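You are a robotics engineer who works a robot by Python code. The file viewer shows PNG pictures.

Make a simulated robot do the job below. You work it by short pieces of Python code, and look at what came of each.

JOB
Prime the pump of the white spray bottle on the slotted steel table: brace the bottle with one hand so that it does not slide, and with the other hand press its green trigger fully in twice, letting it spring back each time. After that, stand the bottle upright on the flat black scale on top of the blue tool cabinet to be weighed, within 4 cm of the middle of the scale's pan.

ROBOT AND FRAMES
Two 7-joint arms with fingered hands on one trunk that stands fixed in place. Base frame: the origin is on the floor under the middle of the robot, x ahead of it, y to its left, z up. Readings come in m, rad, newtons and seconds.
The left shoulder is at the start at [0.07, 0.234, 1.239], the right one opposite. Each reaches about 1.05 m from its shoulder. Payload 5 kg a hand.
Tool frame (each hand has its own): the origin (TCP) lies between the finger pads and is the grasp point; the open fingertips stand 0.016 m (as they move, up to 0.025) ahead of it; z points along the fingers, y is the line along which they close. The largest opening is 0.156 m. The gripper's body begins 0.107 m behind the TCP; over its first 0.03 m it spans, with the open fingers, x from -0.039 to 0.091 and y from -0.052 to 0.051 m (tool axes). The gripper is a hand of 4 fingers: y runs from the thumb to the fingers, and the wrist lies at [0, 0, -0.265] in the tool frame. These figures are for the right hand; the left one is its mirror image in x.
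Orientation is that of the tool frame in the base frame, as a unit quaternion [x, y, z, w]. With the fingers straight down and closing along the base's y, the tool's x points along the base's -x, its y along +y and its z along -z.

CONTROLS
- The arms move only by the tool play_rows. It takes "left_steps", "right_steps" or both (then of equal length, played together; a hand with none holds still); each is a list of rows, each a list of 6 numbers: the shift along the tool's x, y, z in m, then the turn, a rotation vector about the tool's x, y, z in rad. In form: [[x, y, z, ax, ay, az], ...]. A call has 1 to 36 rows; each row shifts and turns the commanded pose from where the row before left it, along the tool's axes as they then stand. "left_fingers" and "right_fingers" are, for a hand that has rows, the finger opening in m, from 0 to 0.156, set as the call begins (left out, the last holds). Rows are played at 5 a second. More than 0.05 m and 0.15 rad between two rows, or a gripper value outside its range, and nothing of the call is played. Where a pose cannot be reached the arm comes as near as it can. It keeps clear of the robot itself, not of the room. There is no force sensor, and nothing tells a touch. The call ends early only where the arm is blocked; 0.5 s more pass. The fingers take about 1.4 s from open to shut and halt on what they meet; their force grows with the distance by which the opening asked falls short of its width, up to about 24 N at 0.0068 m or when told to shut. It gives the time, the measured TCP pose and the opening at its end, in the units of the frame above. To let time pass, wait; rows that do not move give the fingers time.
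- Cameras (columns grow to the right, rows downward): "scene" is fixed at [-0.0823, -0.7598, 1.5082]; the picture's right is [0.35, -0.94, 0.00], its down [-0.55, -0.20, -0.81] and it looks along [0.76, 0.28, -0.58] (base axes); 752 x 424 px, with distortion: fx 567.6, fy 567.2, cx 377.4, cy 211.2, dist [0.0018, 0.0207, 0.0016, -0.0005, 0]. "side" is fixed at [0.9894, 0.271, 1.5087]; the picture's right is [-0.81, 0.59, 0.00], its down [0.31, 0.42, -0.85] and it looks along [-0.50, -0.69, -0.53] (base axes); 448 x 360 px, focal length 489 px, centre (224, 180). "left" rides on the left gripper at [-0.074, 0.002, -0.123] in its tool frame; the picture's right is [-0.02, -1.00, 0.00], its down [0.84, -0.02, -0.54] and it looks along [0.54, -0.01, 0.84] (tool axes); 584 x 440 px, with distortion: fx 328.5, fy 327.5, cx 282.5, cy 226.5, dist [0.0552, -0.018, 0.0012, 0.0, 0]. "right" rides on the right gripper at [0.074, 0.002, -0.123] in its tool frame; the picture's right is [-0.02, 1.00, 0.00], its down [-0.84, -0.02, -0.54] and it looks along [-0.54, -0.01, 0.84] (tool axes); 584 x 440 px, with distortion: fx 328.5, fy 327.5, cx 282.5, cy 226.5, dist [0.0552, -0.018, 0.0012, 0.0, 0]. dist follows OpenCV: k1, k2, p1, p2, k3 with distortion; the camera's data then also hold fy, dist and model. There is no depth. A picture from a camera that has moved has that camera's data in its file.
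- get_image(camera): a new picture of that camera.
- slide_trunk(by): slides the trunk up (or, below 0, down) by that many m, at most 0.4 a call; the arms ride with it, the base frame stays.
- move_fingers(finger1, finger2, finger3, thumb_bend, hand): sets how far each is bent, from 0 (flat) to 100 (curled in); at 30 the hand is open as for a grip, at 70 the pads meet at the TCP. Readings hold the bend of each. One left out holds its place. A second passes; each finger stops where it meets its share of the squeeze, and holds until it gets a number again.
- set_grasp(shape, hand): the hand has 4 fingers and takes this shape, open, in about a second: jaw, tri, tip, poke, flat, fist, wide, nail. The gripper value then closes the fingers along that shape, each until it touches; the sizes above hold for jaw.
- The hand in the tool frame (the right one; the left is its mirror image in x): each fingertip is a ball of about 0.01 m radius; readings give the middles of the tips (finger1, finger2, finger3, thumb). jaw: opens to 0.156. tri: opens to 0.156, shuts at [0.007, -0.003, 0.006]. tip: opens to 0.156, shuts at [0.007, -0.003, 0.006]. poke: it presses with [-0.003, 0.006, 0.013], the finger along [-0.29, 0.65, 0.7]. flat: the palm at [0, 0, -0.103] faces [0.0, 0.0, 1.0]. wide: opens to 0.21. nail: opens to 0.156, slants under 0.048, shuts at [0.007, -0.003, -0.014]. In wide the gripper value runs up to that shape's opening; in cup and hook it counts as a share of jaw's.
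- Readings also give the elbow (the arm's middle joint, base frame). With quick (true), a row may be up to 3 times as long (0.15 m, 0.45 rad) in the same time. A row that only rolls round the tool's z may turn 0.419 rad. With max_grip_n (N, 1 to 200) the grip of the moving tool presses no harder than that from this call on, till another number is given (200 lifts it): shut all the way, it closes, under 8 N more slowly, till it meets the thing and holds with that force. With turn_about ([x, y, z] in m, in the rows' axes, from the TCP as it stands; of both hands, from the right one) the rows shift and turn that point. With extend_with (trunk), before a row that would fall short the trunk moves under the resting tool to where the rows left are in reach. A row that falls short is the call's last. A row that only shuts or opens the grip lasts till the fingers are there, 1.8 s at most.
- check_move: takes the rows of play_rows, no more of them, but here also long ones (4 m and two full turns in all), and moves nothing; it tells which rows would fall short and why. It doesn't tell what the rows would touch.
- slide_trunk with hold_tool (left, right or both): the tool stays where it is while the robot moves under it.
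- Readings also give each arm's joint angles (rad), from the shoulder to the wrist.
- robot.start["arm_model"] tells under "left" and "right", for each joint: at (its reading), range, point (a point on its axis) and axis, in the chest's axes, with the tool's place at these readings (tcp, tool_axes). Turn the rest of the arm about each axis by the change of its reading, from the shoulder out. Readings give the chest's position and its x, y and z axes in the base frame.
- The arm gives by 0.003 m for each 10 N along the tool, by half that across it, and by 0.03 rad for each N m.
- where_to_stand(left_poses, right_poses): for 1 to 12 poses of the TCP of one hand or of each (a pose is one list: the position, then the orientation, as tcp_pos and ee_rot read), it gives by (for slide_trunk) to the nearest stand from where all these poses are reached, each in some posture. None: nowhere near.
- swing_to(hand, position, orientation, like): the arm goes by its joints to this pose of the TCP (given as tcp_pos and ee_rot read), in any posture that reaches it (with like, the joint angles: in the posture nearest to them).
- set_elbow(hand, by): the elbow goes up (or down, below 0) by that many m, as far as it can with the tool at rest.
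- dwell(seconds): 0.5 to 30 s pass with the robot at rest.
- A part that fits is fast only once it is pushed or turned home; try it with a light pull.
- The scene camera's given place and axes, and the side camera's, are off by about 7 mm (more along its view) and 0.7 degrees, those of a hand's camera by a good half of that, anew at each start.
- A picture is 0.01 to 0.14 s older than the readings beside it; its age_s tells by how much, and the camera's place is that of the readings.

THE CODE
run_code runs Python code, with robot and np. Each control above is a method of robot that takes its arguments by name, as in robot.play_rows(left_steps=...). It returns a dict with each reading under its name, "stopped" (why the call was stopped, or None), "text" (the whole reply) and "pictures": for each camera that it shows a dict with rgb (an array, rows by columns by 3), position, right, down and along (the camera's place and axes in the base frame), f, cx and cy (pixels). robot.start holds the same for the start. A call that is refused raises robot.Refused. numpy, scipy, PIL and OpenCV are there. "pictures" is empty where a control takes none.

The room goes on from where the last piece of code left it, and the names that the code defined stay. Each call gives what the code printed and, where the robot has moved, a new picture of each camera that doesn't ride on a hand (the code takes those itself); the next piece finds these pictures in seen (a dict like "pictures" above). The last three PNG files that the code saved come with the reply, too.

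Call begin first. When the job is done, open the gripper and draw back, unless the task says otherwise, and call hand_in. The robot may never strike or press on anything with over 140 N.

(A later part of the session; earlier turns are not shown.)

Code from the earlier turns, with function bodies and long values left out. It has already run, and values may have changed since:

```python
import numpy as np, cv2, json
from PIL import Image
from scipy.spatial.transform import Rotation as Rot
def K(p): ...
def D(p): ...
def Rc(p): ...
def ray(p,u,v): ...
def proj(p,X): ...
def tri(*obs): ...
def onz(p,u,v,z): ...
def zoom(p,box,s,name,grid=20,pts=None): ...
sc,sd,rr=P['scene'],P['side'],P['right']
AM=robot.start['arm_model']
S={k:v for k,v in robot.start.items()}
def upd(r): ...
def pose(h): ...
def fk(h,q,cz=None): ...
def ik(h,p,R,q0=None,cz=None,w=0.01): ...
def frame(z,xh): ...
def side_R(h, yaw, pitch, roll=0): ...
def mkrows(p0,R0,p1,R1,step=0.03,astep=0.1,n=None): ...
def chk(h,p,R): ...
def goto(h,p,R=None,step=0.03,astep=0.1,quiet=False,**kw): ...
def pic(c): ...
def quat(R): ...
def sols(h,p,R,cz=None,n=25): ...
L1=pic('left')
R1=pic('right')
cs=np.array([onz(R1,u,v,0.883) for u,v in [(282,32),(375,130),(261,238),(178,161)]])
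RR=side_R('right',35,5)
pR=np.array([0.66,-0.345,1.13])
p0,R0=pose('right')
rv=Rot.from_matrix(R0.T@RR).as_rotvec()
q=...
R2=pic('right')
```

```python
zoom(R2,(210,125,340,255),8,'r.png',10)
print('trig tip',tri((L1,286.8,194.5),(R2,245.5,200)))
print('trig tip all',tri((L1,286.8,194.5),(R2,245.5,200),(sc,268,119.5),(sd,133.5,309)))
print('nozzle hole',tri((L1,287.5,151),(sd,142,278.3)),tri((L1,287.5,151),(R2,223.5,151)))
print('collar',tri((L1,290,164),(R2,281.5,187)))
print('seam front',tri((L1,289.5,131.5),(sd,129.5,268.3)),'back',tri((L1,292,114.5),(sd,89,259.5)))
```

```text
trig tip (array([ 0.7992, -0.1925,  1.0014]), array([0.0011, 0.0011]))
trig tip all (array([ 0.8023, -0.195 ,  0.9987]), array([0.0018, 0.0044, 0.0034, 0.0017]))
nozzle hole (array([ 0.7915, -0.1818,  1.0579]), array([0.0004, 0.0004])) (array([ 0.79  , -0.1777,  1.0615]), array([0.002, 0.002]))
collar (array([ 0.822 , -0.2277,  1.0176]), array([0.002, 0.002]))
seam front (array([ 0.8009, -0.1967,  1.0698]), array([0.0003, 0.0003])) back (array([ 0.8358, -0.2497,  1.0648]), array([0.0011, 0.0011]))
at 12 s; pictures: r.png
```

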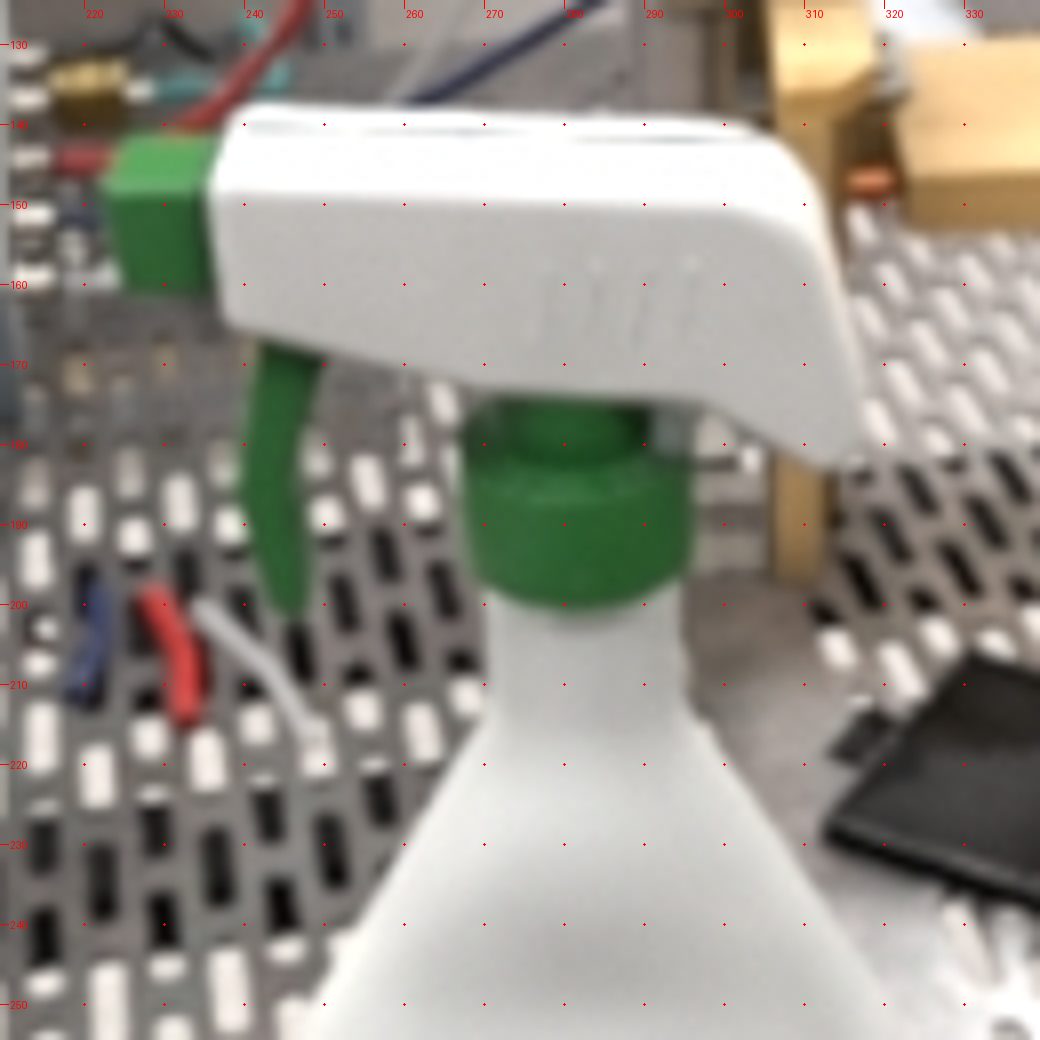

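```python
yaw=33.4; mm=np.array([np.cos(np.radians(yaw)),np.sin(np.radians(yaw)),0]); nn=np.array([-mm[1],mm[0],0]); up=np.array([0,0,1.])
B=np.array([0.8225,-0.2285,0.0])
def onplane(p,u,v,N,off=0):
    o,d=ray(p,u,v);X=o+d*((B+N*off-o)@N)/(d@N);return np.array([(X-B)@nn,(X-B)@mm,X[2]])
for nme,u,v,off in [('trig tip',245.5,202,-.007),('trig knee front',239.5,186,-.007),('trig top front',242,168,-.007),('trig top back',249.5,169,-.007),('collar L',267.3,185,0),('collar R',296.3,185,0),('collar bot',282,200.5,-.016),('collar top',282,186,-.016),('neck L',270.5,207,0),('neck R',295,207,0),('neck bot',295.5,213,0),('tail bot',316.5,182,-.013),('tail top',311,156,-.013),('head top',270,150,-.013),('head bot',280,174,-.013),('nozzle bot',224.5,160,-.008),('sh L',246.5,262,0),('sh R',324.5,260,0),('bot L',253,312,0),('bot R',321,312,0),('bot front',288,324,-.028),('label top',287,279,-.028)]:
    print(nme,onplane(R2,u,v,mm,off))
for nme,u,v,off in [('L',264.5,255,0),('R',307.5,245,0),('trigL',281,190,.045),('trigR',293,190,.045),('headL',277,140,.047),('headR',301,140,.047),('bottom',285,314,.048)]:
    print(nme,onplane(L1,u,v,nn,off))
for sh in ['tip','poke','tri']:
    r=upd(robot.set_grasp(shape=sh,hand='left'));print(sh,r['left_bend'],r['left_fingertips'])
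    a=pic('side')['rgb'][200:,220:];b=pic('left')['rgb']
    Image.fromarray(np.hstack([cv2.resize(a,(627,440)),b])).save(sh+'.png')
```

```text
trig tip [ 0.0413 -0.007   1.0047]
trig knee front [ 0.0458 -0.007   1.0258]
trig top front [ 0.0407 -0.007   1.0478]
trig top back [ 0.0329 -0.007   1.0465]
collar L [0.0159 0.     1.0226]
collar R [-0.0165 -0.      1.0221]
collar bot [-0.0007 -0.016   1.0123]
collar top [-0.0012 -0.016   1.0307]
neck L [0.0138 0.     0.9926]
neck R [-0.0149 -0.      0.9923]
neck bot [-0.0155 -0.      0.9836]
tail bot [-0.0377 -0.013   1.0333]
tail top [-0.0311 -0.013   1.0634]
head top [ 0.0097 -0.013   1.0705]
head bot [ 0.0006 -0.013   1.0435]
nozzle bot [ 0.0577 -0.008   1.0577]
sh L [ 0.0506 -0.      0.9028]
sh R [-0.0536 -0.      0.9062]
bot L [ 0.0506 -0.      0.7957]
bot R [-0.0537 -0.      0.7963]
bot front [-0.0038 -0.028   0.8051]
label top [-0.0042 -0.028   0.8998]
L [0.     0.0304 0.8675]
R [-0.    -0.03   0.892]
trigL [0.045  0.0061 1.007 ]
trigR [ 0.045  -0.0068  1.0078]
headL [0.047 0.011 1.064]
headR [ 0.047  -0.012   1.0652]
bottom [ 0.048  -0.0044  0.7986]
tip [30.0, 30.0, 30.0, 30.0] [[-0.0227, 0.0883, 0.005], [0.0219, 0.0876, 0.0063], [0.0214, -0.088, 0.0057], [-0.0213, -0.0881, 0.0066]]
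poke [80.0, 80.0, 80.0, 30.0] [[-0.0221, 0.0119, -0.0345], [0.0219, 0.0122, -0.0377], [0.0223, -0.0119, -0.038], [-0.0015, 0.0031, 0.0065]]
tri [31.0, 31.0, 31.0, 31.0] [[-0.022, 0.0859, 0.0072], [0.0222, 0.0852, 0.0074], [0.0225, -0.0851, 0.0069], [-0.0214, -0.0835, 0.0078]]
at 15 s; pictures: scene, side, tip.png, poke.png, tri.png
```

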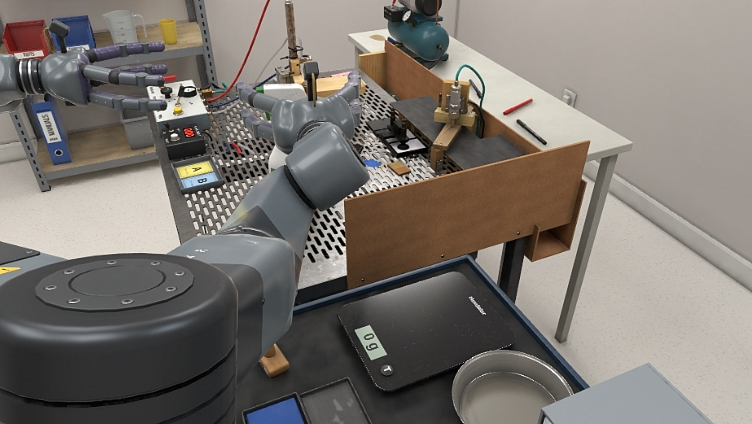

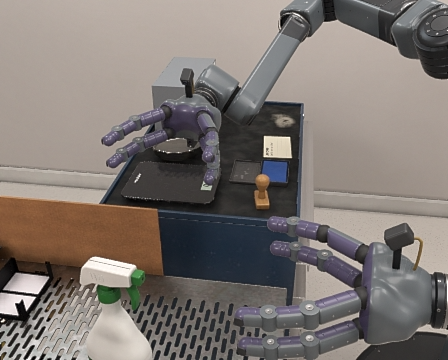

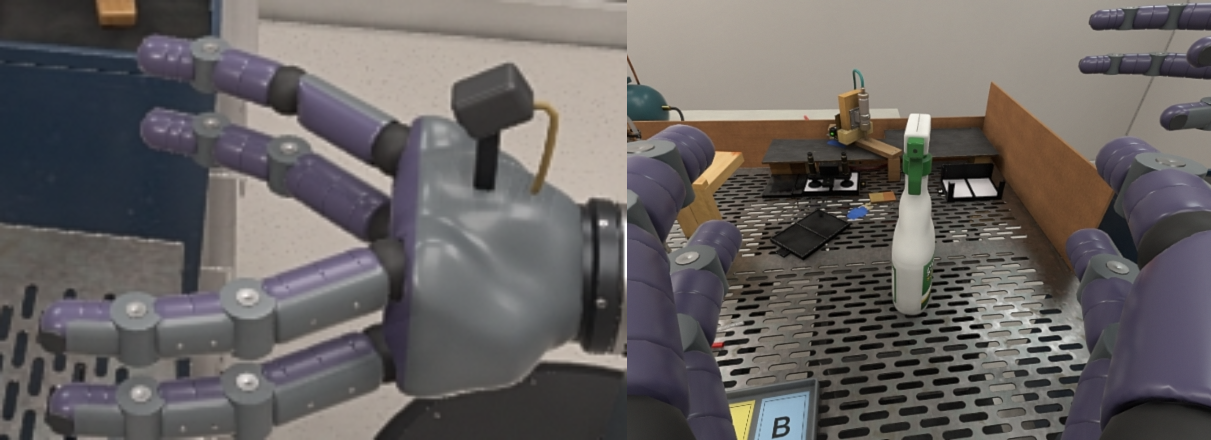

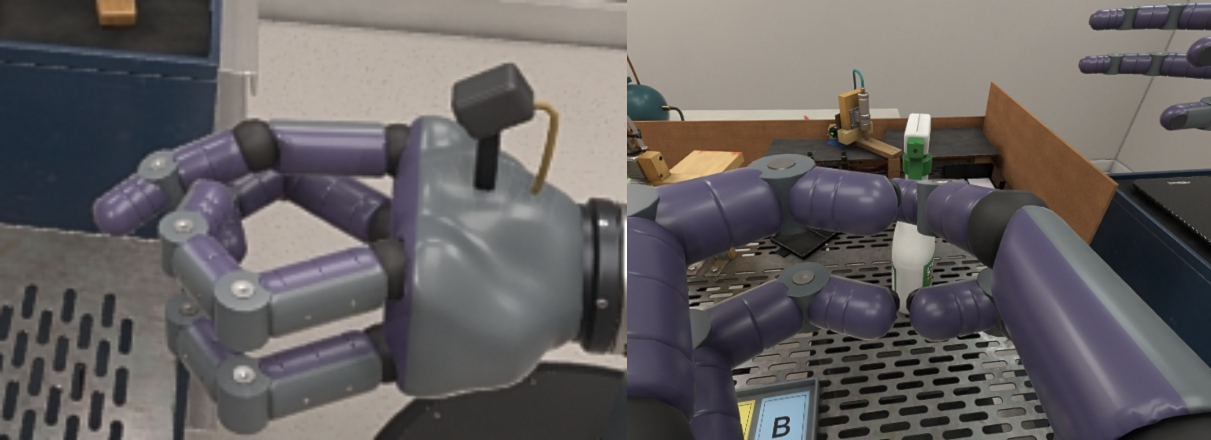

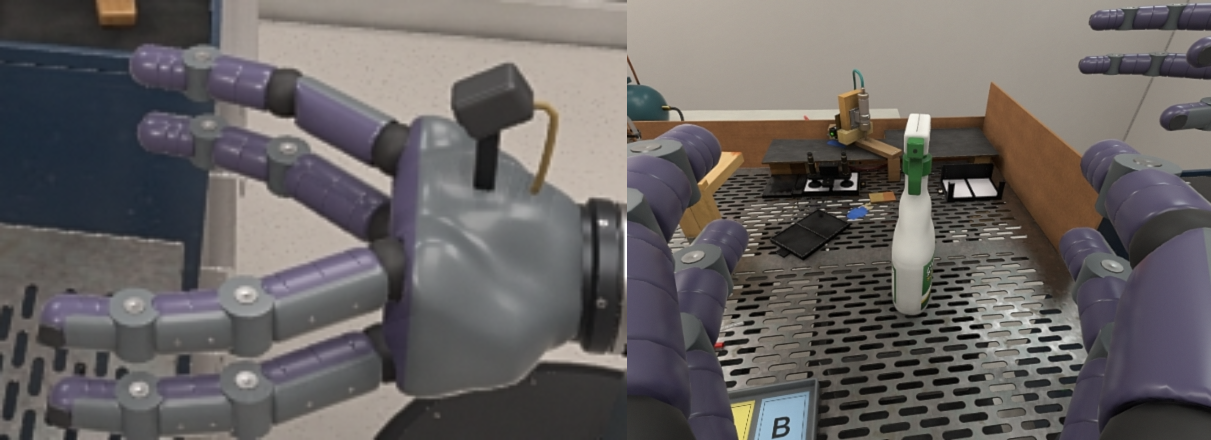

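```python
upd(robot.set_grasp(shape='jaw',hand='left'))
for b in [40,45,50,55,60,65,70]:
    r=upd(robot.move_fingers(finger1=b,finger2=b,finger3=b,thumb_bend=b,hand='right'));print(b,r['right_bend'],r['right_fingertips'])
upd(robot.set_grasp(shape='tip',hand='right'))
for g in [0.10,0.06,0.04]:
    r=upd(robot.play_rows(right_steps=[[0]*6],right_fingers=g));print(g,r['right_finger_gap'],r['right_bend'],r['right_fingertips'])
Image.fromarray(pic('right')['rgb']).save('r.png')
upd(robot.set_grasp(shape='jaw',hand='right'))
RLg=side_R('left',yaw-90,12);pLg=B+up*0.858
print('left grasp');sols('left',pLg,RLg); sols('left',pLg,RLg,cz=1.15)
RRg=side_R('right',yaw,0);pRg=B+up*1.034+nn*0.012
print('right pinch');sols('right',pRg,RRg);sols('right',pRg,RRg,cz=1.15)
```

```text
40 [36.0, 36.0, 36.0, 34.0] [[0.0212, 0.0747, 0.0072], [-0.0217, 0.0751, 0.0066], [-0.0215, -0.0747, 0.0069], [0.0224, -0.0802, 0.0058]]
45 [45.0, 45.0, 45.0, 43.0] [[0.022, 0.0583, 0.0064], [-0.0224, 0.058, 0.0066], [-0.0223, -0.0579, 0.0064], [0.0224, -0.0581, 0.0067]]
50 [50.0, 50.0, 50.0, 50.0] [[0.0218, 0.0489, 0.0058], [-0.0217, 0.049, 0.0068], [-0.0218, -0.0485, 0.0057], [0.0218, -0.0488, 0.0078]]
55 [55.0, 55.0, 55.0, 55.0] [[0.022, 0.0396, 0.0059], [-0.022, 0.0391, 0.0053], [-0.0214, -0.0388, 0.0065], [0.0222, -0.0391, 0.0069]]
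60 [60.0, 60.0, 60.0, 60.0] [[0.0223, 0.0284, 0.0061], [-0.0219, 0.0293, 0.0057], [-0.0222, -0.0292, 0.0061], [0.0221, -0.0284, 0.0074]]
65 [65.0, 65.0, 65.0, 65.0] [[0.0226, 0.0205, 0.0057], [-0.0219, 0.0194, 0.0051], [-0.0228, -0.0199, 0.0063], [0.0213, -0.0196, 0.0058]]
70 [70.0, 70.0, 70.0, 70.0] [[0.0224, 0.0104, 0.0058], [-0.0223, 0.0105, 0.0053], [-0.0214, -0.0106, 0.0056], [0.023, -0.0087, 0.0055]]
0.1 0.0992 [45.0, 45.0, 45.0, 45.0] [[0.023, 0.0589, 0.0064], [-0.022, 0.0589, 0.0058], [-0.0221, -0.0578, 0.0069], [0.0219, -0.0603, 0.0069]]
0.06 0.0593 [55.0, 55.0, 55.0, 55.0] [[0.0219, 0.0391, 0.0059], [-0.0214, 0.0389, 0.006], [-0.0229, -0.0392, 0.0056], [0.022, -0.0386, 0.0058]]
0.04 0.0381 [61.0, 61.0, 61.0, 60.0] [[0.0229, 0.0276, 0.0048], [-0.0227, 0.0272, 0.0051], [-0.0216, -0.0272, 0.0051], [0.0224, -0.0282, 0.0058]]
left grasp
  m 0.56 [ 1.1   0.16 -1.67  1.06  1.22  0.16  1.58] [0.38 0.26 1.08]
  m 0.55 [ 0.96  0.15 -1.25  1.06  1.96 -0.16  0.53] [0.36 0.25 1.04]
  m 0.55 [ 0.95  0.15 -1.25  1.06  1.94 -0.16  0.55] [0.36 0.25 1.04]
  m 0.54 [ 1.24  0.14 -1.89  1.07  1.55  0.26  1.46] [0.4  0.25 1.11]
  m 0.48 [ 0.79  0.08 -0.99  1.07  1.55 -0.28  0.67] [0.33 0.23 1.  ]
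  m 0.40 [ 1.39  0.01 -2.17  0.7  -2.07 -0.44 -0.83] [0.41 0.21 1.16]
  m 0.35 [ 1.29  0.08 -1.86  0.76 -2.51 -0.33 -0.69] [0.41 0.23 1.13]
  m 0.19 [ 1.45 -0.05 -2.38  0.69 -1.82 -0.51 -0.88] [0.41 0.19 1.17]
  m 0.64 [ 1.06  0.24 -1.49  1.2   0.55  0.01  2.14] [0.38 0.29 0.98]
  m 0.64 [ 1.06  0.24 -1.5   1.17  0.41  0.03  2.29] [0.38 0.29 0.98]
  m 0.62 [ 0.97  0.22 -1.27  1.27  1.09 -0.16  1.44] [0.36 0.28 0.96]
  m 0.58 [ 0.88  0.18 -1.12  1.27  1.13 -0.26  1.28] [0.35 0.27 0.94]
  m 0.45 [ 1.04  0.23 -1.48  1.12  0.12  0.08  2.56] [0.37 0.28 0.98]
  m 0.44 [ 1.56  0.12 -2.12  0.94 -2.05 -0.33 -0.83] [0.42 0.25 1.13]
  m 0.33 [ 1.45  0.19 -1.85  0.99 -2.53 -0.2  -0.59] [0.42 0.27 1.1 ]
  m 0.09 [ 0.54 -0.31 -0.3   1.24  0.82 -0.76  0.67] [0.27 0.12 0.88]
right pinch
  m 0.69 [ 0.23  0.29  0.02  1.82  1.22 -0.69  0.79] [ 0.18 -0.34  0.92]
  m 0.69 [ 0.24  0.61 -0.2   1.83  1.36 -0.41  0.93] [ 0.17 -0.43  0.96]
  m 0.69 [ 1.33  1.16 -1.71  1.83  1.74  0.34  1.23] [ 0.23 -0.54  1.19]
  m 0.68 [ 0.64  1.08 -0.86  1.83  1.68  0.05  1.05] [ 0.2  -0.53  1.1 ]
  m 0.68 [ 0.41  0.94 -0.56  1.83  1.48 -0.1   1.1 ] [ 0.18 -0.51  1.05]
  m 0.59 [ 1.56  1.13 -1.98  1.83  1.78  0.42  1.27] [ 0.25 -0.54  1.22]
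  m 0.57 [ 1.59  1.1  -1.99  1.5  -1.99 -0.45 -1.15] [ 0.26 -0.53  1.23]
  m 0.44 [ 0.27  0.03  0.19  1.81  1.09 -0.91  0.67] [ 0.2  -0.25  0.91]
  m 0.61 [ 0.31  0.53 -0.11  1.91  1.15 -0.6   1.14] [ 0.2  -0.41  0.87]
  m 0.61 [ 0.4   0.87 -0.4   1.91  1.16 -0.29  1.41] [ 0.19 -0.49  0.95]
  m 0.44 [ 0.34  0.37  0.05  1.58 -1.67  0.72 -2.56] [ 0.21 -0.36  0.85]
  m 0.41 [ 0.36  0.24  0.16  1.58 -1.78  0.83 -2.59] [ 0.22 -0.32  0.84]
  m 0.37 [ 1.92  1.12 -2.19  1.59 -1.98 -0.36 -1.04] [ 0.24 -0.54  1.19]
  m 0.31 [ 0.41  0.81 -0.38  1.59 -1.12  0.34 -2.69] [ 0.2  -0.48  0.93]
  m 0.23 [ 1.42  1.21 -1.52  1.66 -2.63 -0.15 -0.58] [ 0.22 -0.55  1.13]
  m 0.21 [ 0.45  0.88 -0.48  1.61 -0.95  0.27 -2.79] [ 0.2  -0.49  0.95]
at 30 s; pictures: scene, side, r.png
```

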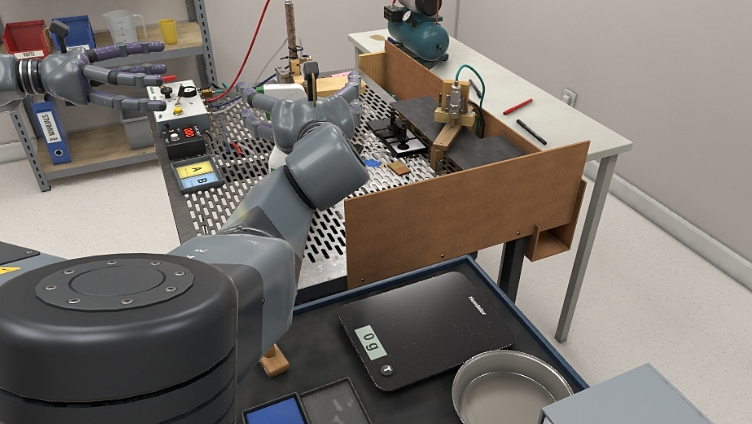

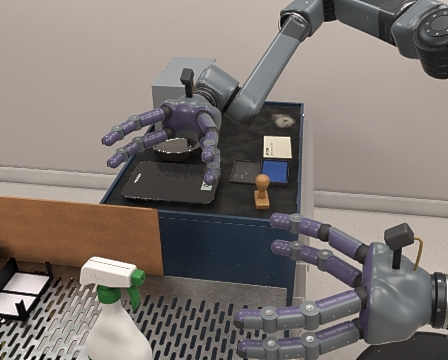

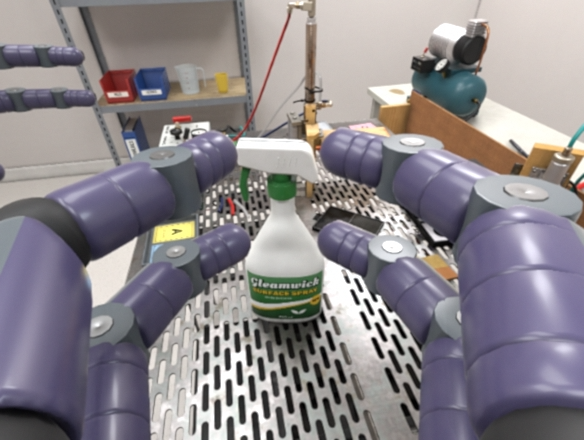

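```python
for u,v in [(143,268),(200,262),(152,212),(197,208),(232,213)]:
    X=onz(R2,u,v,0.81);print('tray',X,(X-B)@nn,(X-B)@mm)
zL=RLg[:,2]
pre=pLg-zL*0.12
chk('left',pre,RLg)
goto('left',pre+up*0.08,RLg)
goto('left',pre,RLg,step=0.02)
L2=pic('left');R3=pic('right')
zoom(L2,(0,0,584,440),2,'l.png',20,pts=[B+nn*0.052+up*z for z in (0.81,0.85,0.90)]+[B+nn*0.042+up*1.001])
zoom(R3,(0,0,584,440),2,'r.png',0)
```

```text
tray [0.7548 0.0227 0.81  ] 0.24697475439237293 0.08173178462835608
tray [ 0.8186 -0.0491  0.81  ] 0.15187773869278398 0.09552732442833389
tray [0.8708 0.1486 0.81  ] 0.2882143432553621 0.24790514302499378
tray [0.9332 0.0789 0.81  ] 0.19568206224931026 0.2615931780808223
tray [0.9602 0.0027 0.81  ] 0.11720394876380907 0.2421746975275999
every row is in reach
left fingertips at the last pose, as now bent (base frame): [[0.836, -0.093, 0.903], [0.831, -0.085, 0.86], [0.685, -0.181, 0.86], [0.689, -0.188, 0.903]]
left at [ 0.7561 -0.1324  0.9624] err [-0.0018 -0.0019 -0.0005] ang 0.007 gap 0.1547 q [0.717, 0.466, -1.005, 1.372, -1.215, 0.311, -2.707] elb [0.2973, 0.3671, 1.0081] chest 1.2396
left at [ 0.7585 -0.1315  0.8812] err [ 0.0006 -0.001  -0.0017] ang 0.008 gap 0.1547 q [0.557, 0.337, -0.873, 1.227, -1.129, 0.379, -3.023] elb [0.2676, 0.3245, 0.9618] chest 1.2403
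at 33 s; pictures: scene, side, l.png, r.png
```

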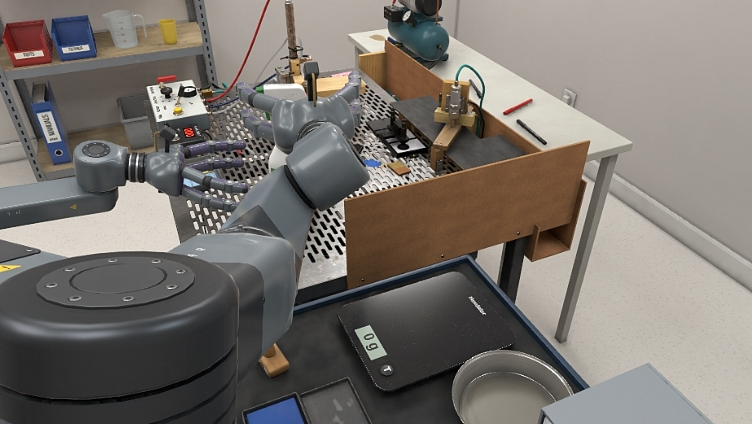

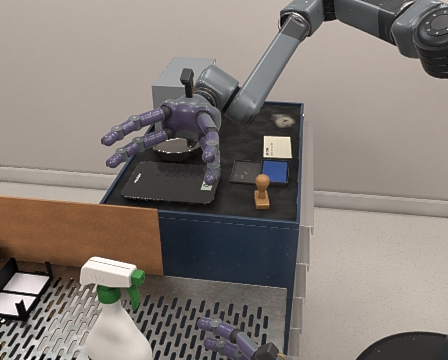

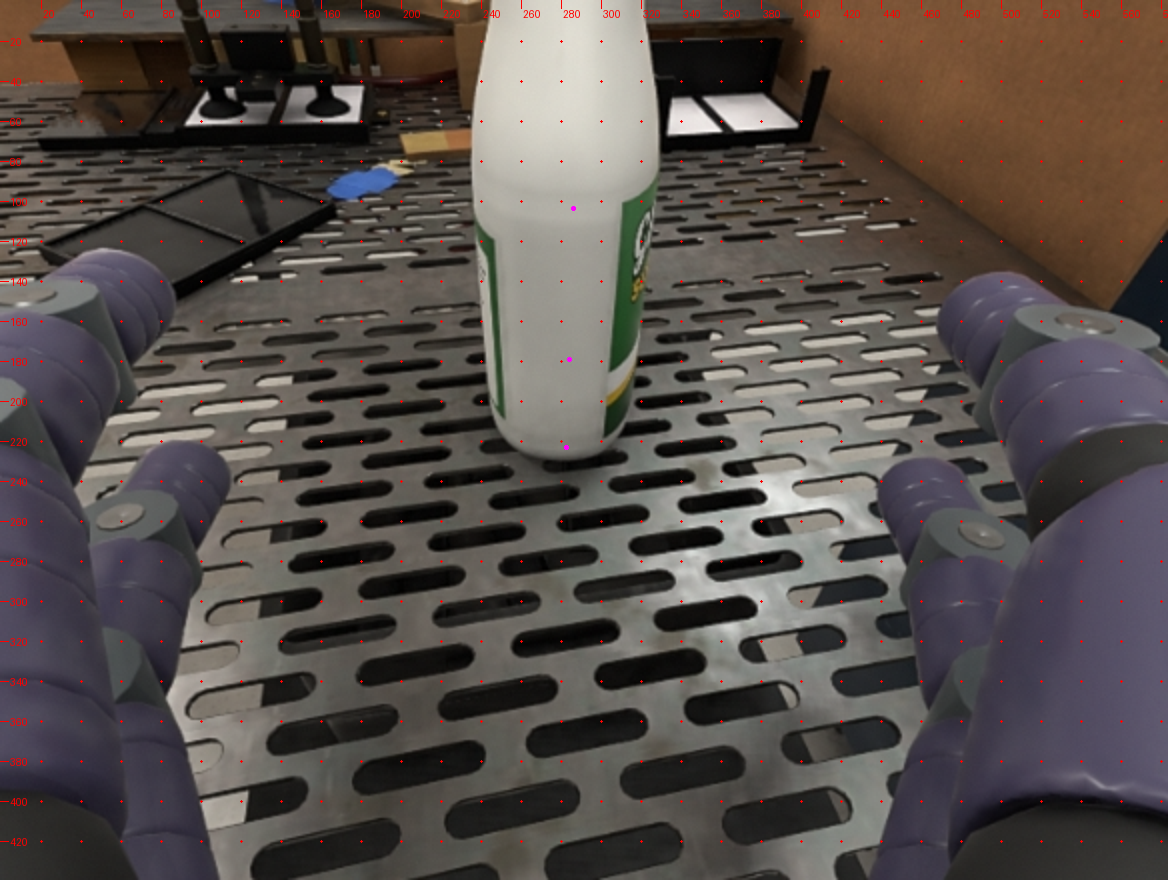

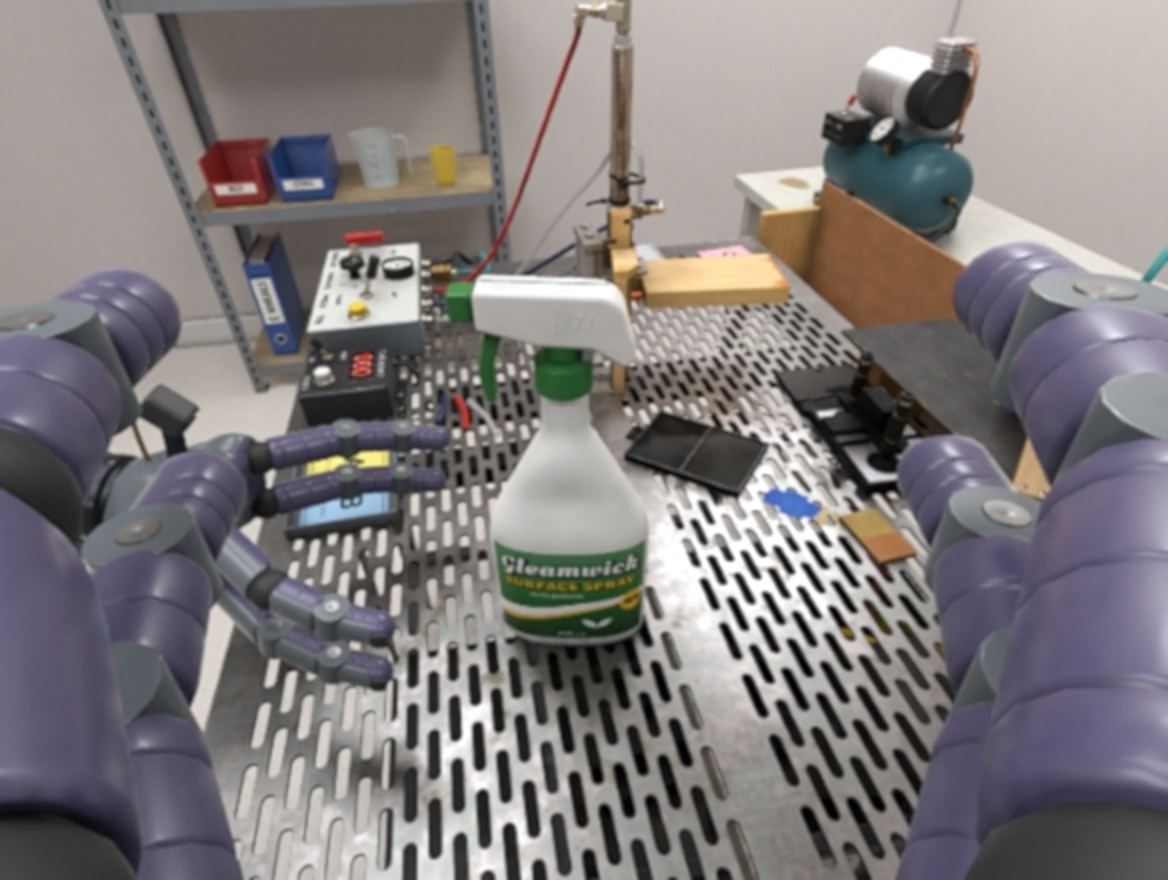

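```python
def axes(h,q):
    m=AM[h];R=np.eye(3);out=[]
    for i in range(7):
        a=np.array(m['axis'][i]);a=a/np.linalg.norm(a);out.append(R@a);R=R@Rot.from_rotvec(a*(q[i]-m['at'][i])).as_matrix()
    return np.array(out)
print('left now ax6',axes('left',S['left_joint angles'])[5],fk('left',S['left_joint angles'])[2][3:6])
print('right now ax6',axes('right',S['right_joint angles'])[5])
for q0 in ([0.557, 0.337, -0.873, 1.227, 2.01, -0.379, 0.1],[0.3,0.2,-0.5,1.3,1.5,-0.6,0.5],[1.0,0.4,-1.3,1.3,1.5,-0.1,1.0]):
    q=np.array(q0)
    for p in [pre+up*0.2-zL*0.05,pre+up*0.08,pre,pre+zL*0.06,pLg]:
        q,e=ik('left',p,RLg,q);print(q.round(2),'%.3f'%e,fk('left',q)[2][3].round(2),axes('left',q)[5].round(2))
    print()
zoom(seen['scene'],(0,100,280,260),4,'a.png',0,pts=fk('left',S['left_joint angles'])[2][3:7])
```

```text
left now ax6 [-0.0124  0.2424 -0.9701] [[0.2672 0.3263 0.9629]
 [0.3844 0.2675 0.9162]
 [0.6173 0.0874 0.9381]]
right now ax6 [ 0.5319 -0.6808  0.5036]
[ 0.51  0.34 -0.57  1.94  0.93 -0.8   1.32] 0.001 [0.26 0.33 0.96] [-0.78 -0.58  0.24]
[ 0.47  0.26 -0.67  1.69  1.   -0.59  1.09] 0.000 [0.25 0.3  0.94] [-0.69 -0.57  0.45]
[ 0.44  0.25 -0.7   1.56  1.16 -0.49  0.87] 0.000 [0.24 0.3  0.94] [-0.57 -0.53  0.63]
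[ 0.55  0.12 -0.73  1.34  1.21 -0.45  0.79] 0.000 [0.27 0.25 0.95] [-0.51 -0.51  0.69]
[ 0.67 -0.04 -0.72  1.06  1.34 -0.43  0.6 ] 0.000 [0.31 0.2  0.98] [-0.38 -0.45  0.81]

[ 0.43  0.17 -0.44  1.94  0.87 -0.94  1.2 ] 0.000 [0.24 0.28 0.94] [-0.74 -0.58  0.35]
[ 0.39  0.11 -0.52  1.68  0.95 -0.72  0.97] 0.000 [0.23 0.26 0.93] [-0.62 -0.55  0.56]
[ 0.35  0.11 -0.53  1.55  1.09 -0.63  0.76] 0.000 [0.22 0.26 0.92] [-0.49 -0.51  0.71]
[ 0.47  0.   -0.56  1.33  1.12 -0.57  0.69] 0.000 [0.25 0.22 0.94] [-0.44 -0.48  0.75]
[ 0.61 -0.12 -0.56  1.05  1.22 -0.52  0.54] 0.000 [0.29 0.17 0.97] [-0.33 -0.43  0.84]

[ 0.8   0.66 -0.96  1.95  0.96 -0.47  1.65] 0.000 [0.29 0.43 1.05] [-0.84 -0.53 -0.08]
[ 0.75  0.51 -1.09  1.68  0.95 -0.28  1.5 ] 0.000 [0.3  0.38 1.02] [-0.82 -0.56  0.07]
[ 0.79  0.51 -1.26  1.55  1.05 -0.09  1.42] 0.000 [0.31 0.38 1.02] [-0.81 -0.57  0.15]
[ 0.92  0.35 -1.39  1.33  1.13 -0.01  1.43] 0.000 [0.34 0.33 1.04] [-0.81 -0.57  0.14]
[ 1.08  0.16 -1.66  1.05  1.14  0.16  1.64] 0.000 [0.38 0.26 1.07] [-0.84 -0.54 -0.06]
at 33 s; pictures: a.png
```

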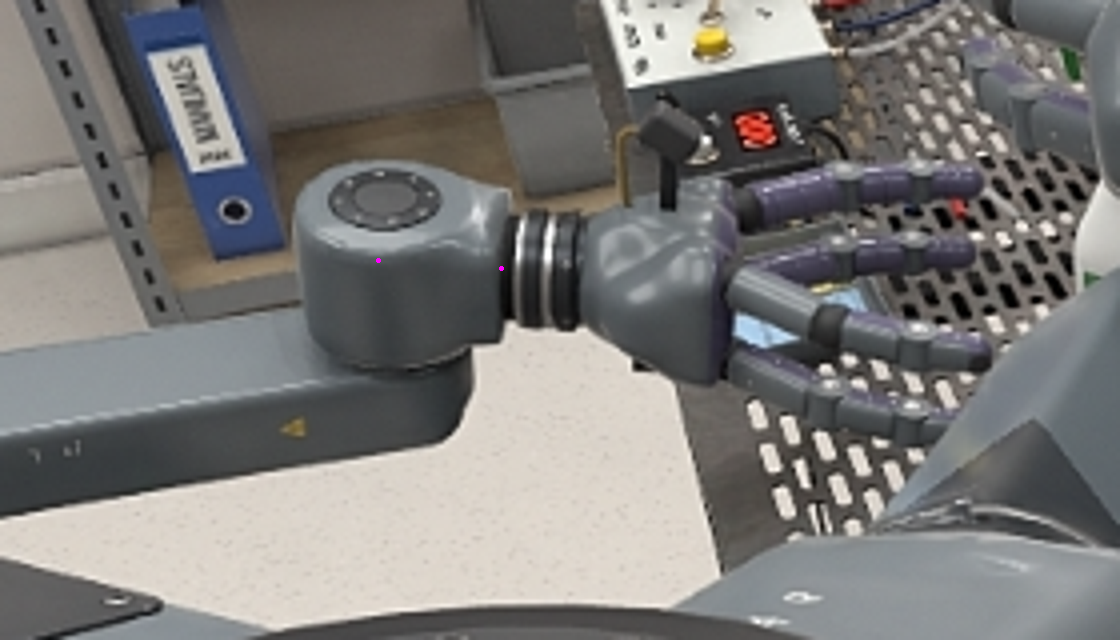

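```python
goto('left',pre+up*0.10-zL*0.03,RLg)
pf=np.array([0.68,0.04,1.14])
goto('left',pf,RLg)
qa=np.array(S['left_joint angles'])
qb,e=ik('left',pf,RLg,np.array([0.51,0.34,-0.57,1.94,0.93,-0.8,1.32]));print(qb,e)
for t in np.linspace(0,1,9): print(fk('left',qa+(qb-qa)*t)[0])
```

```text
left at [ 0.7437 -0.1051  0.9899] err [0.002  0.0009 0.0007] ang 0.006 gap 0.1547 q [0.759, 0.585, -1.03, 1.492, -1.286, 0.304, -2.539] elb [0.294, 0.403, 1.0266] chest 1.2403
left at [0.6785 0.0432 1.14  ] err [-0.0015  0.0032  0.    ] ang 0.006 gap 0.1547 q [0.74, 1.058, -0.815, 1.887, -1.131, 0.454, -2.377] elb [0.2169, 0.5286, 1.1134] chest 1.2403
[ 0.3508  0.5544 -0.263   2.1896  1.2007 -0.9364  1.2685] 0.00010246604805812401
[0.677  0.0443 1.1397]
[0.6855 0.038  1.2285]
[0.7053 0.0615 1.2898]
[0.7321 0.097  1.3141]
[0.7577 0.1264 1.3019]
[0.7721 0.1364 1.2629]
[0.7666 0.1216 1.2124]
[0.736  0.0858 1.1671]
[0.68 0.04 1.14]
at 36 s; pictures: scene, side
```

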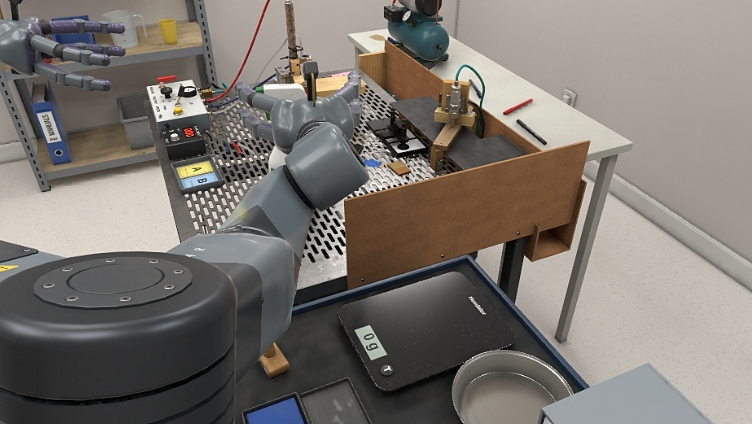

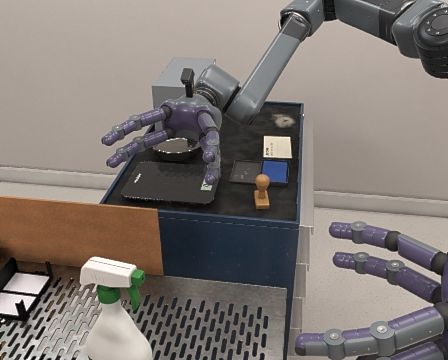

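```python
r=upd(robot.swing_to(hand='left',position=pf.tolist(),orientation=quat(RLg),like=qb.tolist()))
print(r['left_joint angles'],r['left_tcp_pos'],r['left_elbow'],r['chest position'])
if r['left_joint angles'][4]>0:
    goto('left',pre+up*0.10-zL*0.03,RLg)
    goto('left',pre,RLg,step=0.02)
    print(axes('left',S['left_joint angles'])[5])
L2=pic('left')
zoom(L2,(0,0,584,440),2,'l.png',20,pts=[B+nn*0.052+up*z for z in (0.81,0.85,0.90)]+[B+s*mm*0.03+up*z for z in (0.81,0.85,0.90) for s in(-1,1)])
```

```text
[0.922, 1.154, -0.988, 2.201, 1.436, -0.335, 1.487] [0.6801, 0.04, 1.1396] [0.2167, 0.5428, 1.1562] [0.0006, -0.0002, 1.2416]
left at [ 0.7409 -0.1069  0.9884] err [-0.0008 -0.0009 -0.0008] ang 0.008 gap 0.1547 q [0.775, 0.623, -1.112, 1.796, 0.923, -0.278, 1.602] elb [0.2925, 0.4151, 1.0345] chest 1.2391
left at [ 0.7583 -0.1295  0.8844] err [0.0004 0.001  0.0015] ang 0.003 gap 0.1547 q [0.78, 0.51, -1.255, 1.553, 1.007, -0.087, 1.457] elb [0.302, 0.3778, 1.0192] chest 1.2391
[-0.8147 -0.5698  0.1078]
at 46 s; pictures: scene, side, l.png
```

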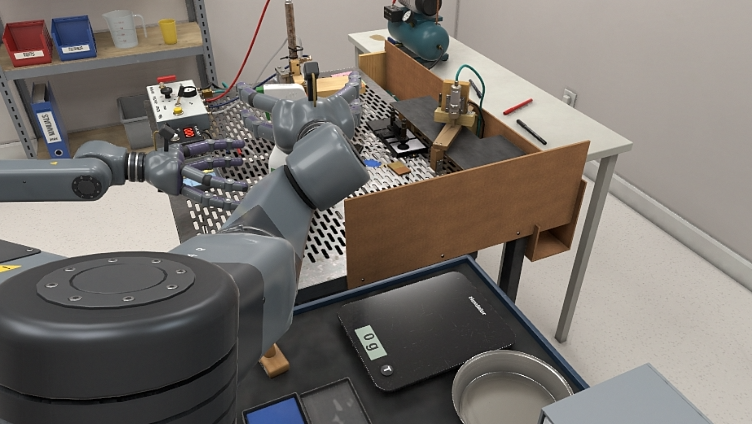

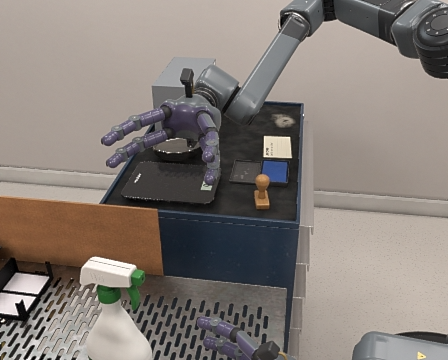

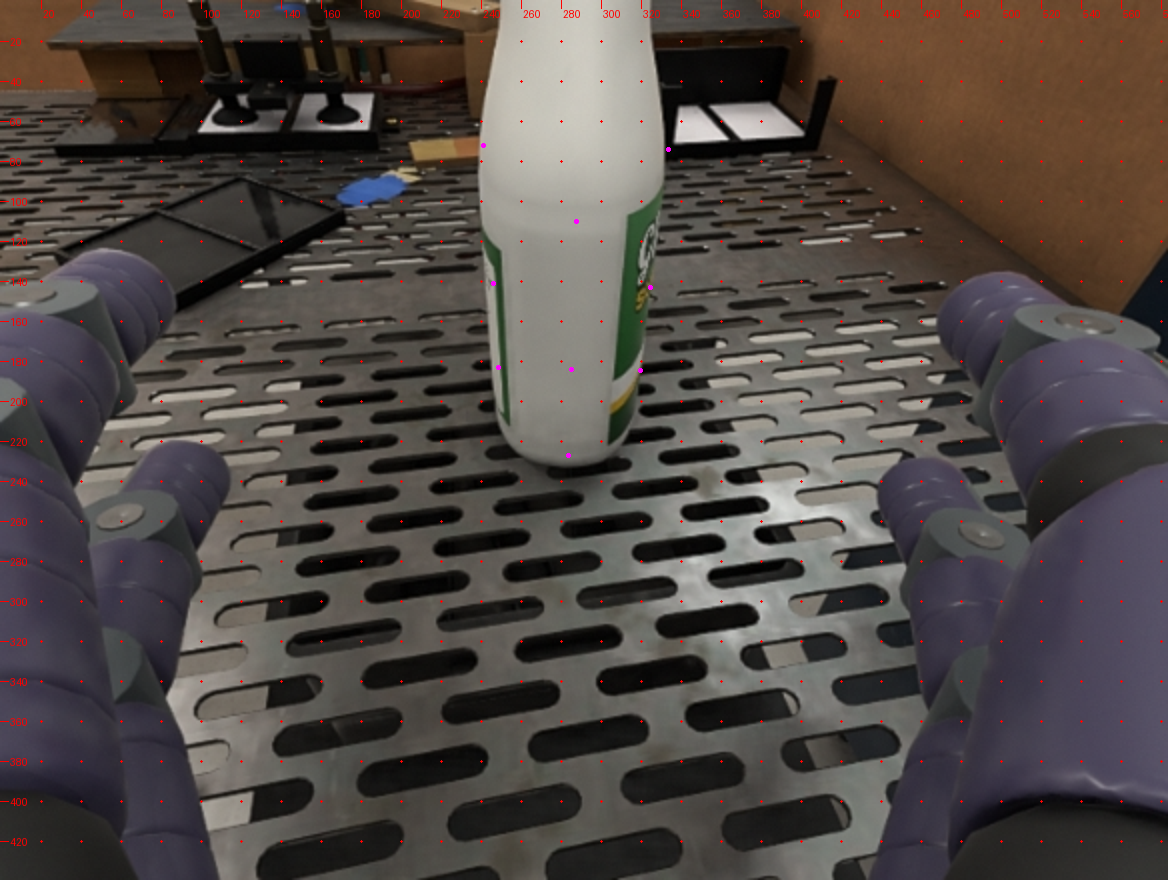

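```python
def tips(h):
    p,R=pose(h);return p+np.array(S[h+'_fingertips'])@R.T
def bc(X):
    X=np.atleast_2d(X);return np.c_[(X-B)@nn,(X-B)@mm,X[:,2]]
pLg=B+up*0.86+nn*0.005+mm*0.001
goto('left',pLg,RLg,step=0.015)
print(bc(tips('left')),axes('left',S['left_joint angles'])[5])
L3=pic('left');R3=pic('right')
print(proj(L3,tips('left')))
zoom(L3,(0,0,584,440),2,'l.png',20,pts=list(tips('left'))+[B+s*mm*0.03+up*z for z in (0.81,0.85,0.90) for s in(-1,1)])
zoom(R3,(100,100,400,400),3,'r.png',0,pts=tips('left'))
```

```text
left at [ 0.8201 -0.225   0.8596] err [-0.0005 -0.0012 -0.0004] ang 0.005 gap 0.1547 q [1.07, 0.182, -1.625, 1.084, 1.176, 0.138, 1.576] elb [0.3789, 0.2664, 1.0697] chest 1.2412
[[-0.005   0.0879  0.8803]
 [ 0.0026  0.0876  0.8371]
 [ 0.0033 -0.0877  0.8365]
 [-0.0059 -0.0873  0.8797]] [-0.8344 -0.5512 -0.0079]
[[ 70.0324 155.8634]
 [102.9247 241.5376]
 [464.2807 250.4866]
 [498.2626 165.1708]]
at 48 s; pictures: scene, side, l.png, r.png
```

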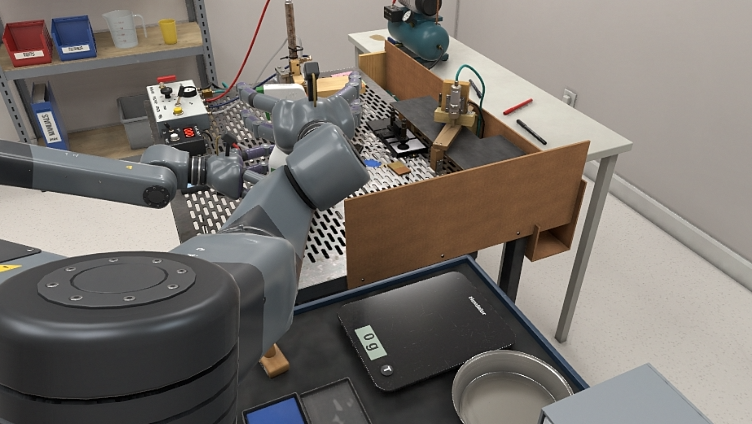

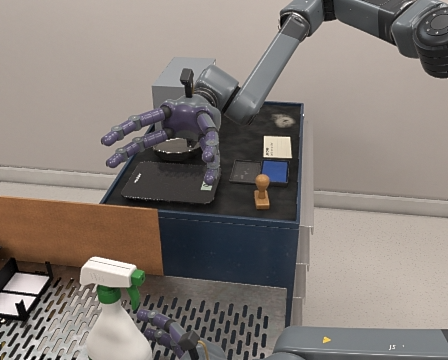

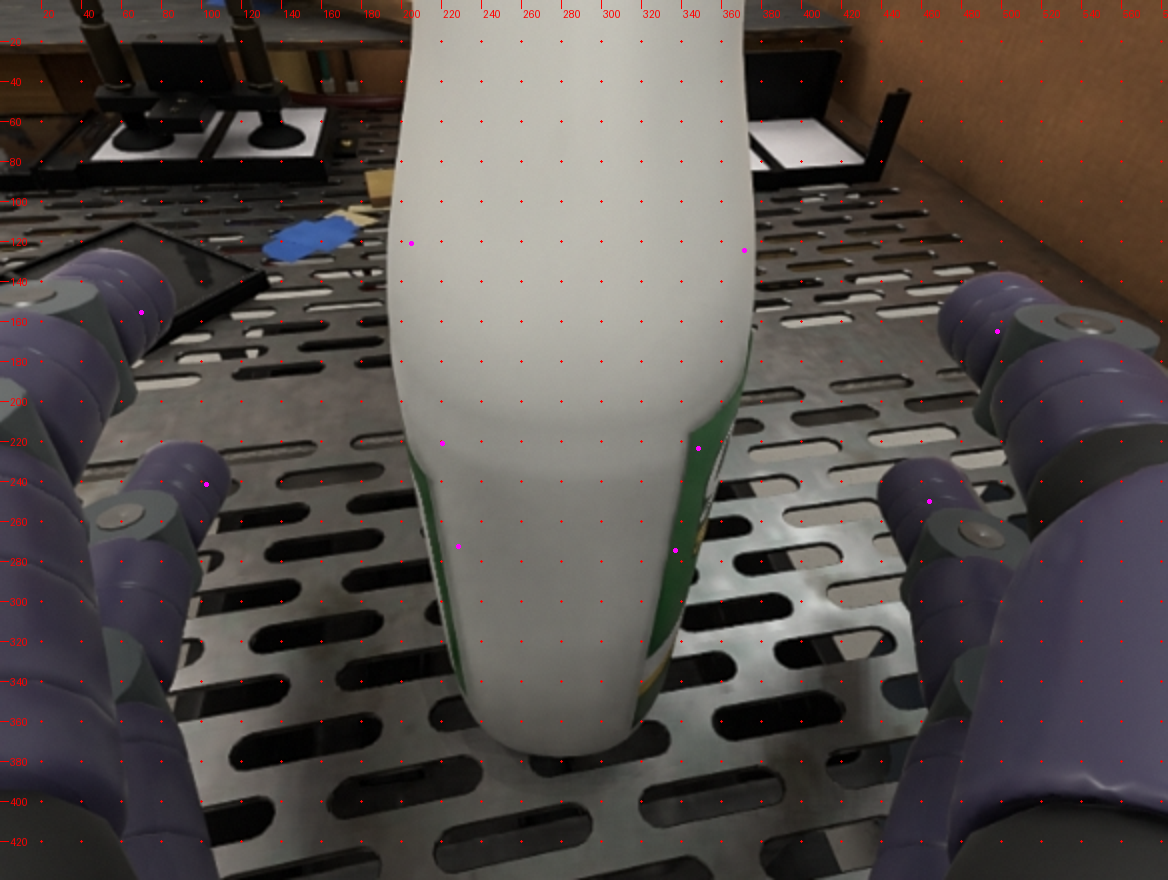

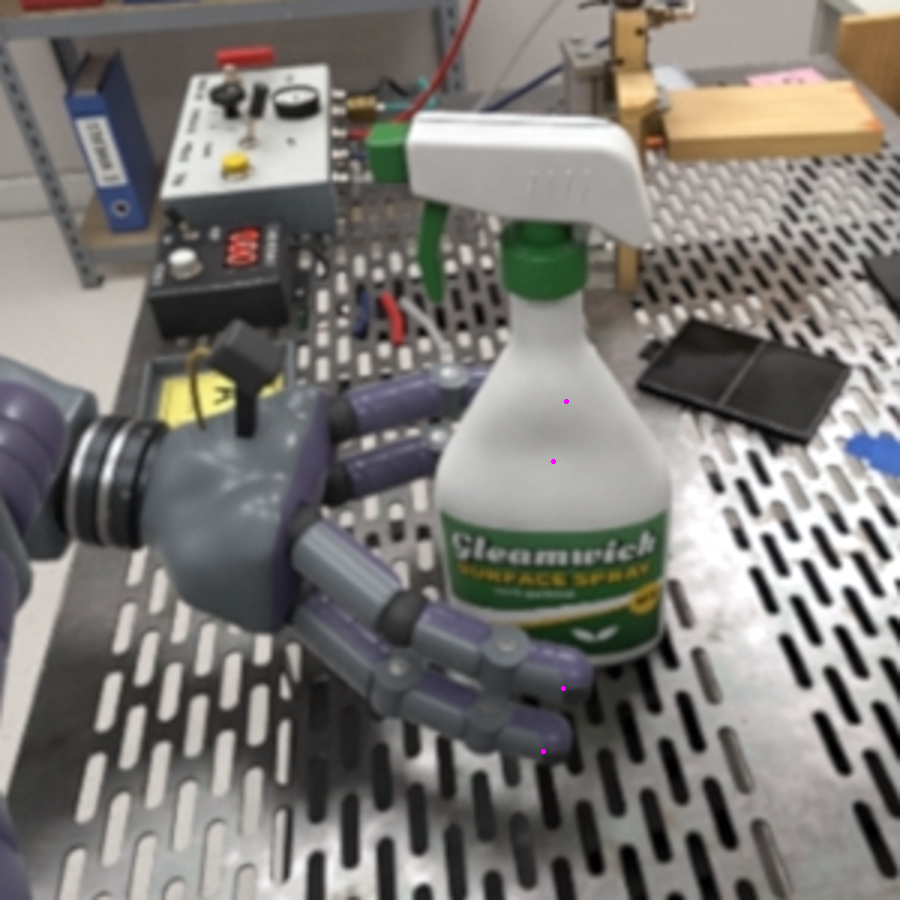

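```python
B=B-mm*0.001
pLg=B+up*0.86+nn*0.005-mm*0.0005
goto('left',pLg,RLg)
r=upd(robot.play_rows(left_steps=[[0]*6],left_fingers=0.078));print(r['left_finger_gap'],bc(tips('left')))
L3=pic('left');zoom(L3,(0,0,584,440),2,'l.png',20,pts=list(tips('left')))
```

```text
left at [ 0.8195 -0.2235  0.8594] err [ 0.001   0.0017 -0.0006] ang 0.007 gap 0.1547 q [1.066, 0.183, -1.618, 1.089, 1.178, 0.131, 1.576] elb [0.3776, 0.2658, 1.0674] chest 1.2412
0.0726 [[-0.0047  0.045   0.8794]
 [ 0.0045  0.0452  0.8356]
 [ 0.0036 -0.0427  0.8372]
 [-0.0051 -0.0463  0.8799]]
at 51 s; pictures: scene, side, l.png
```

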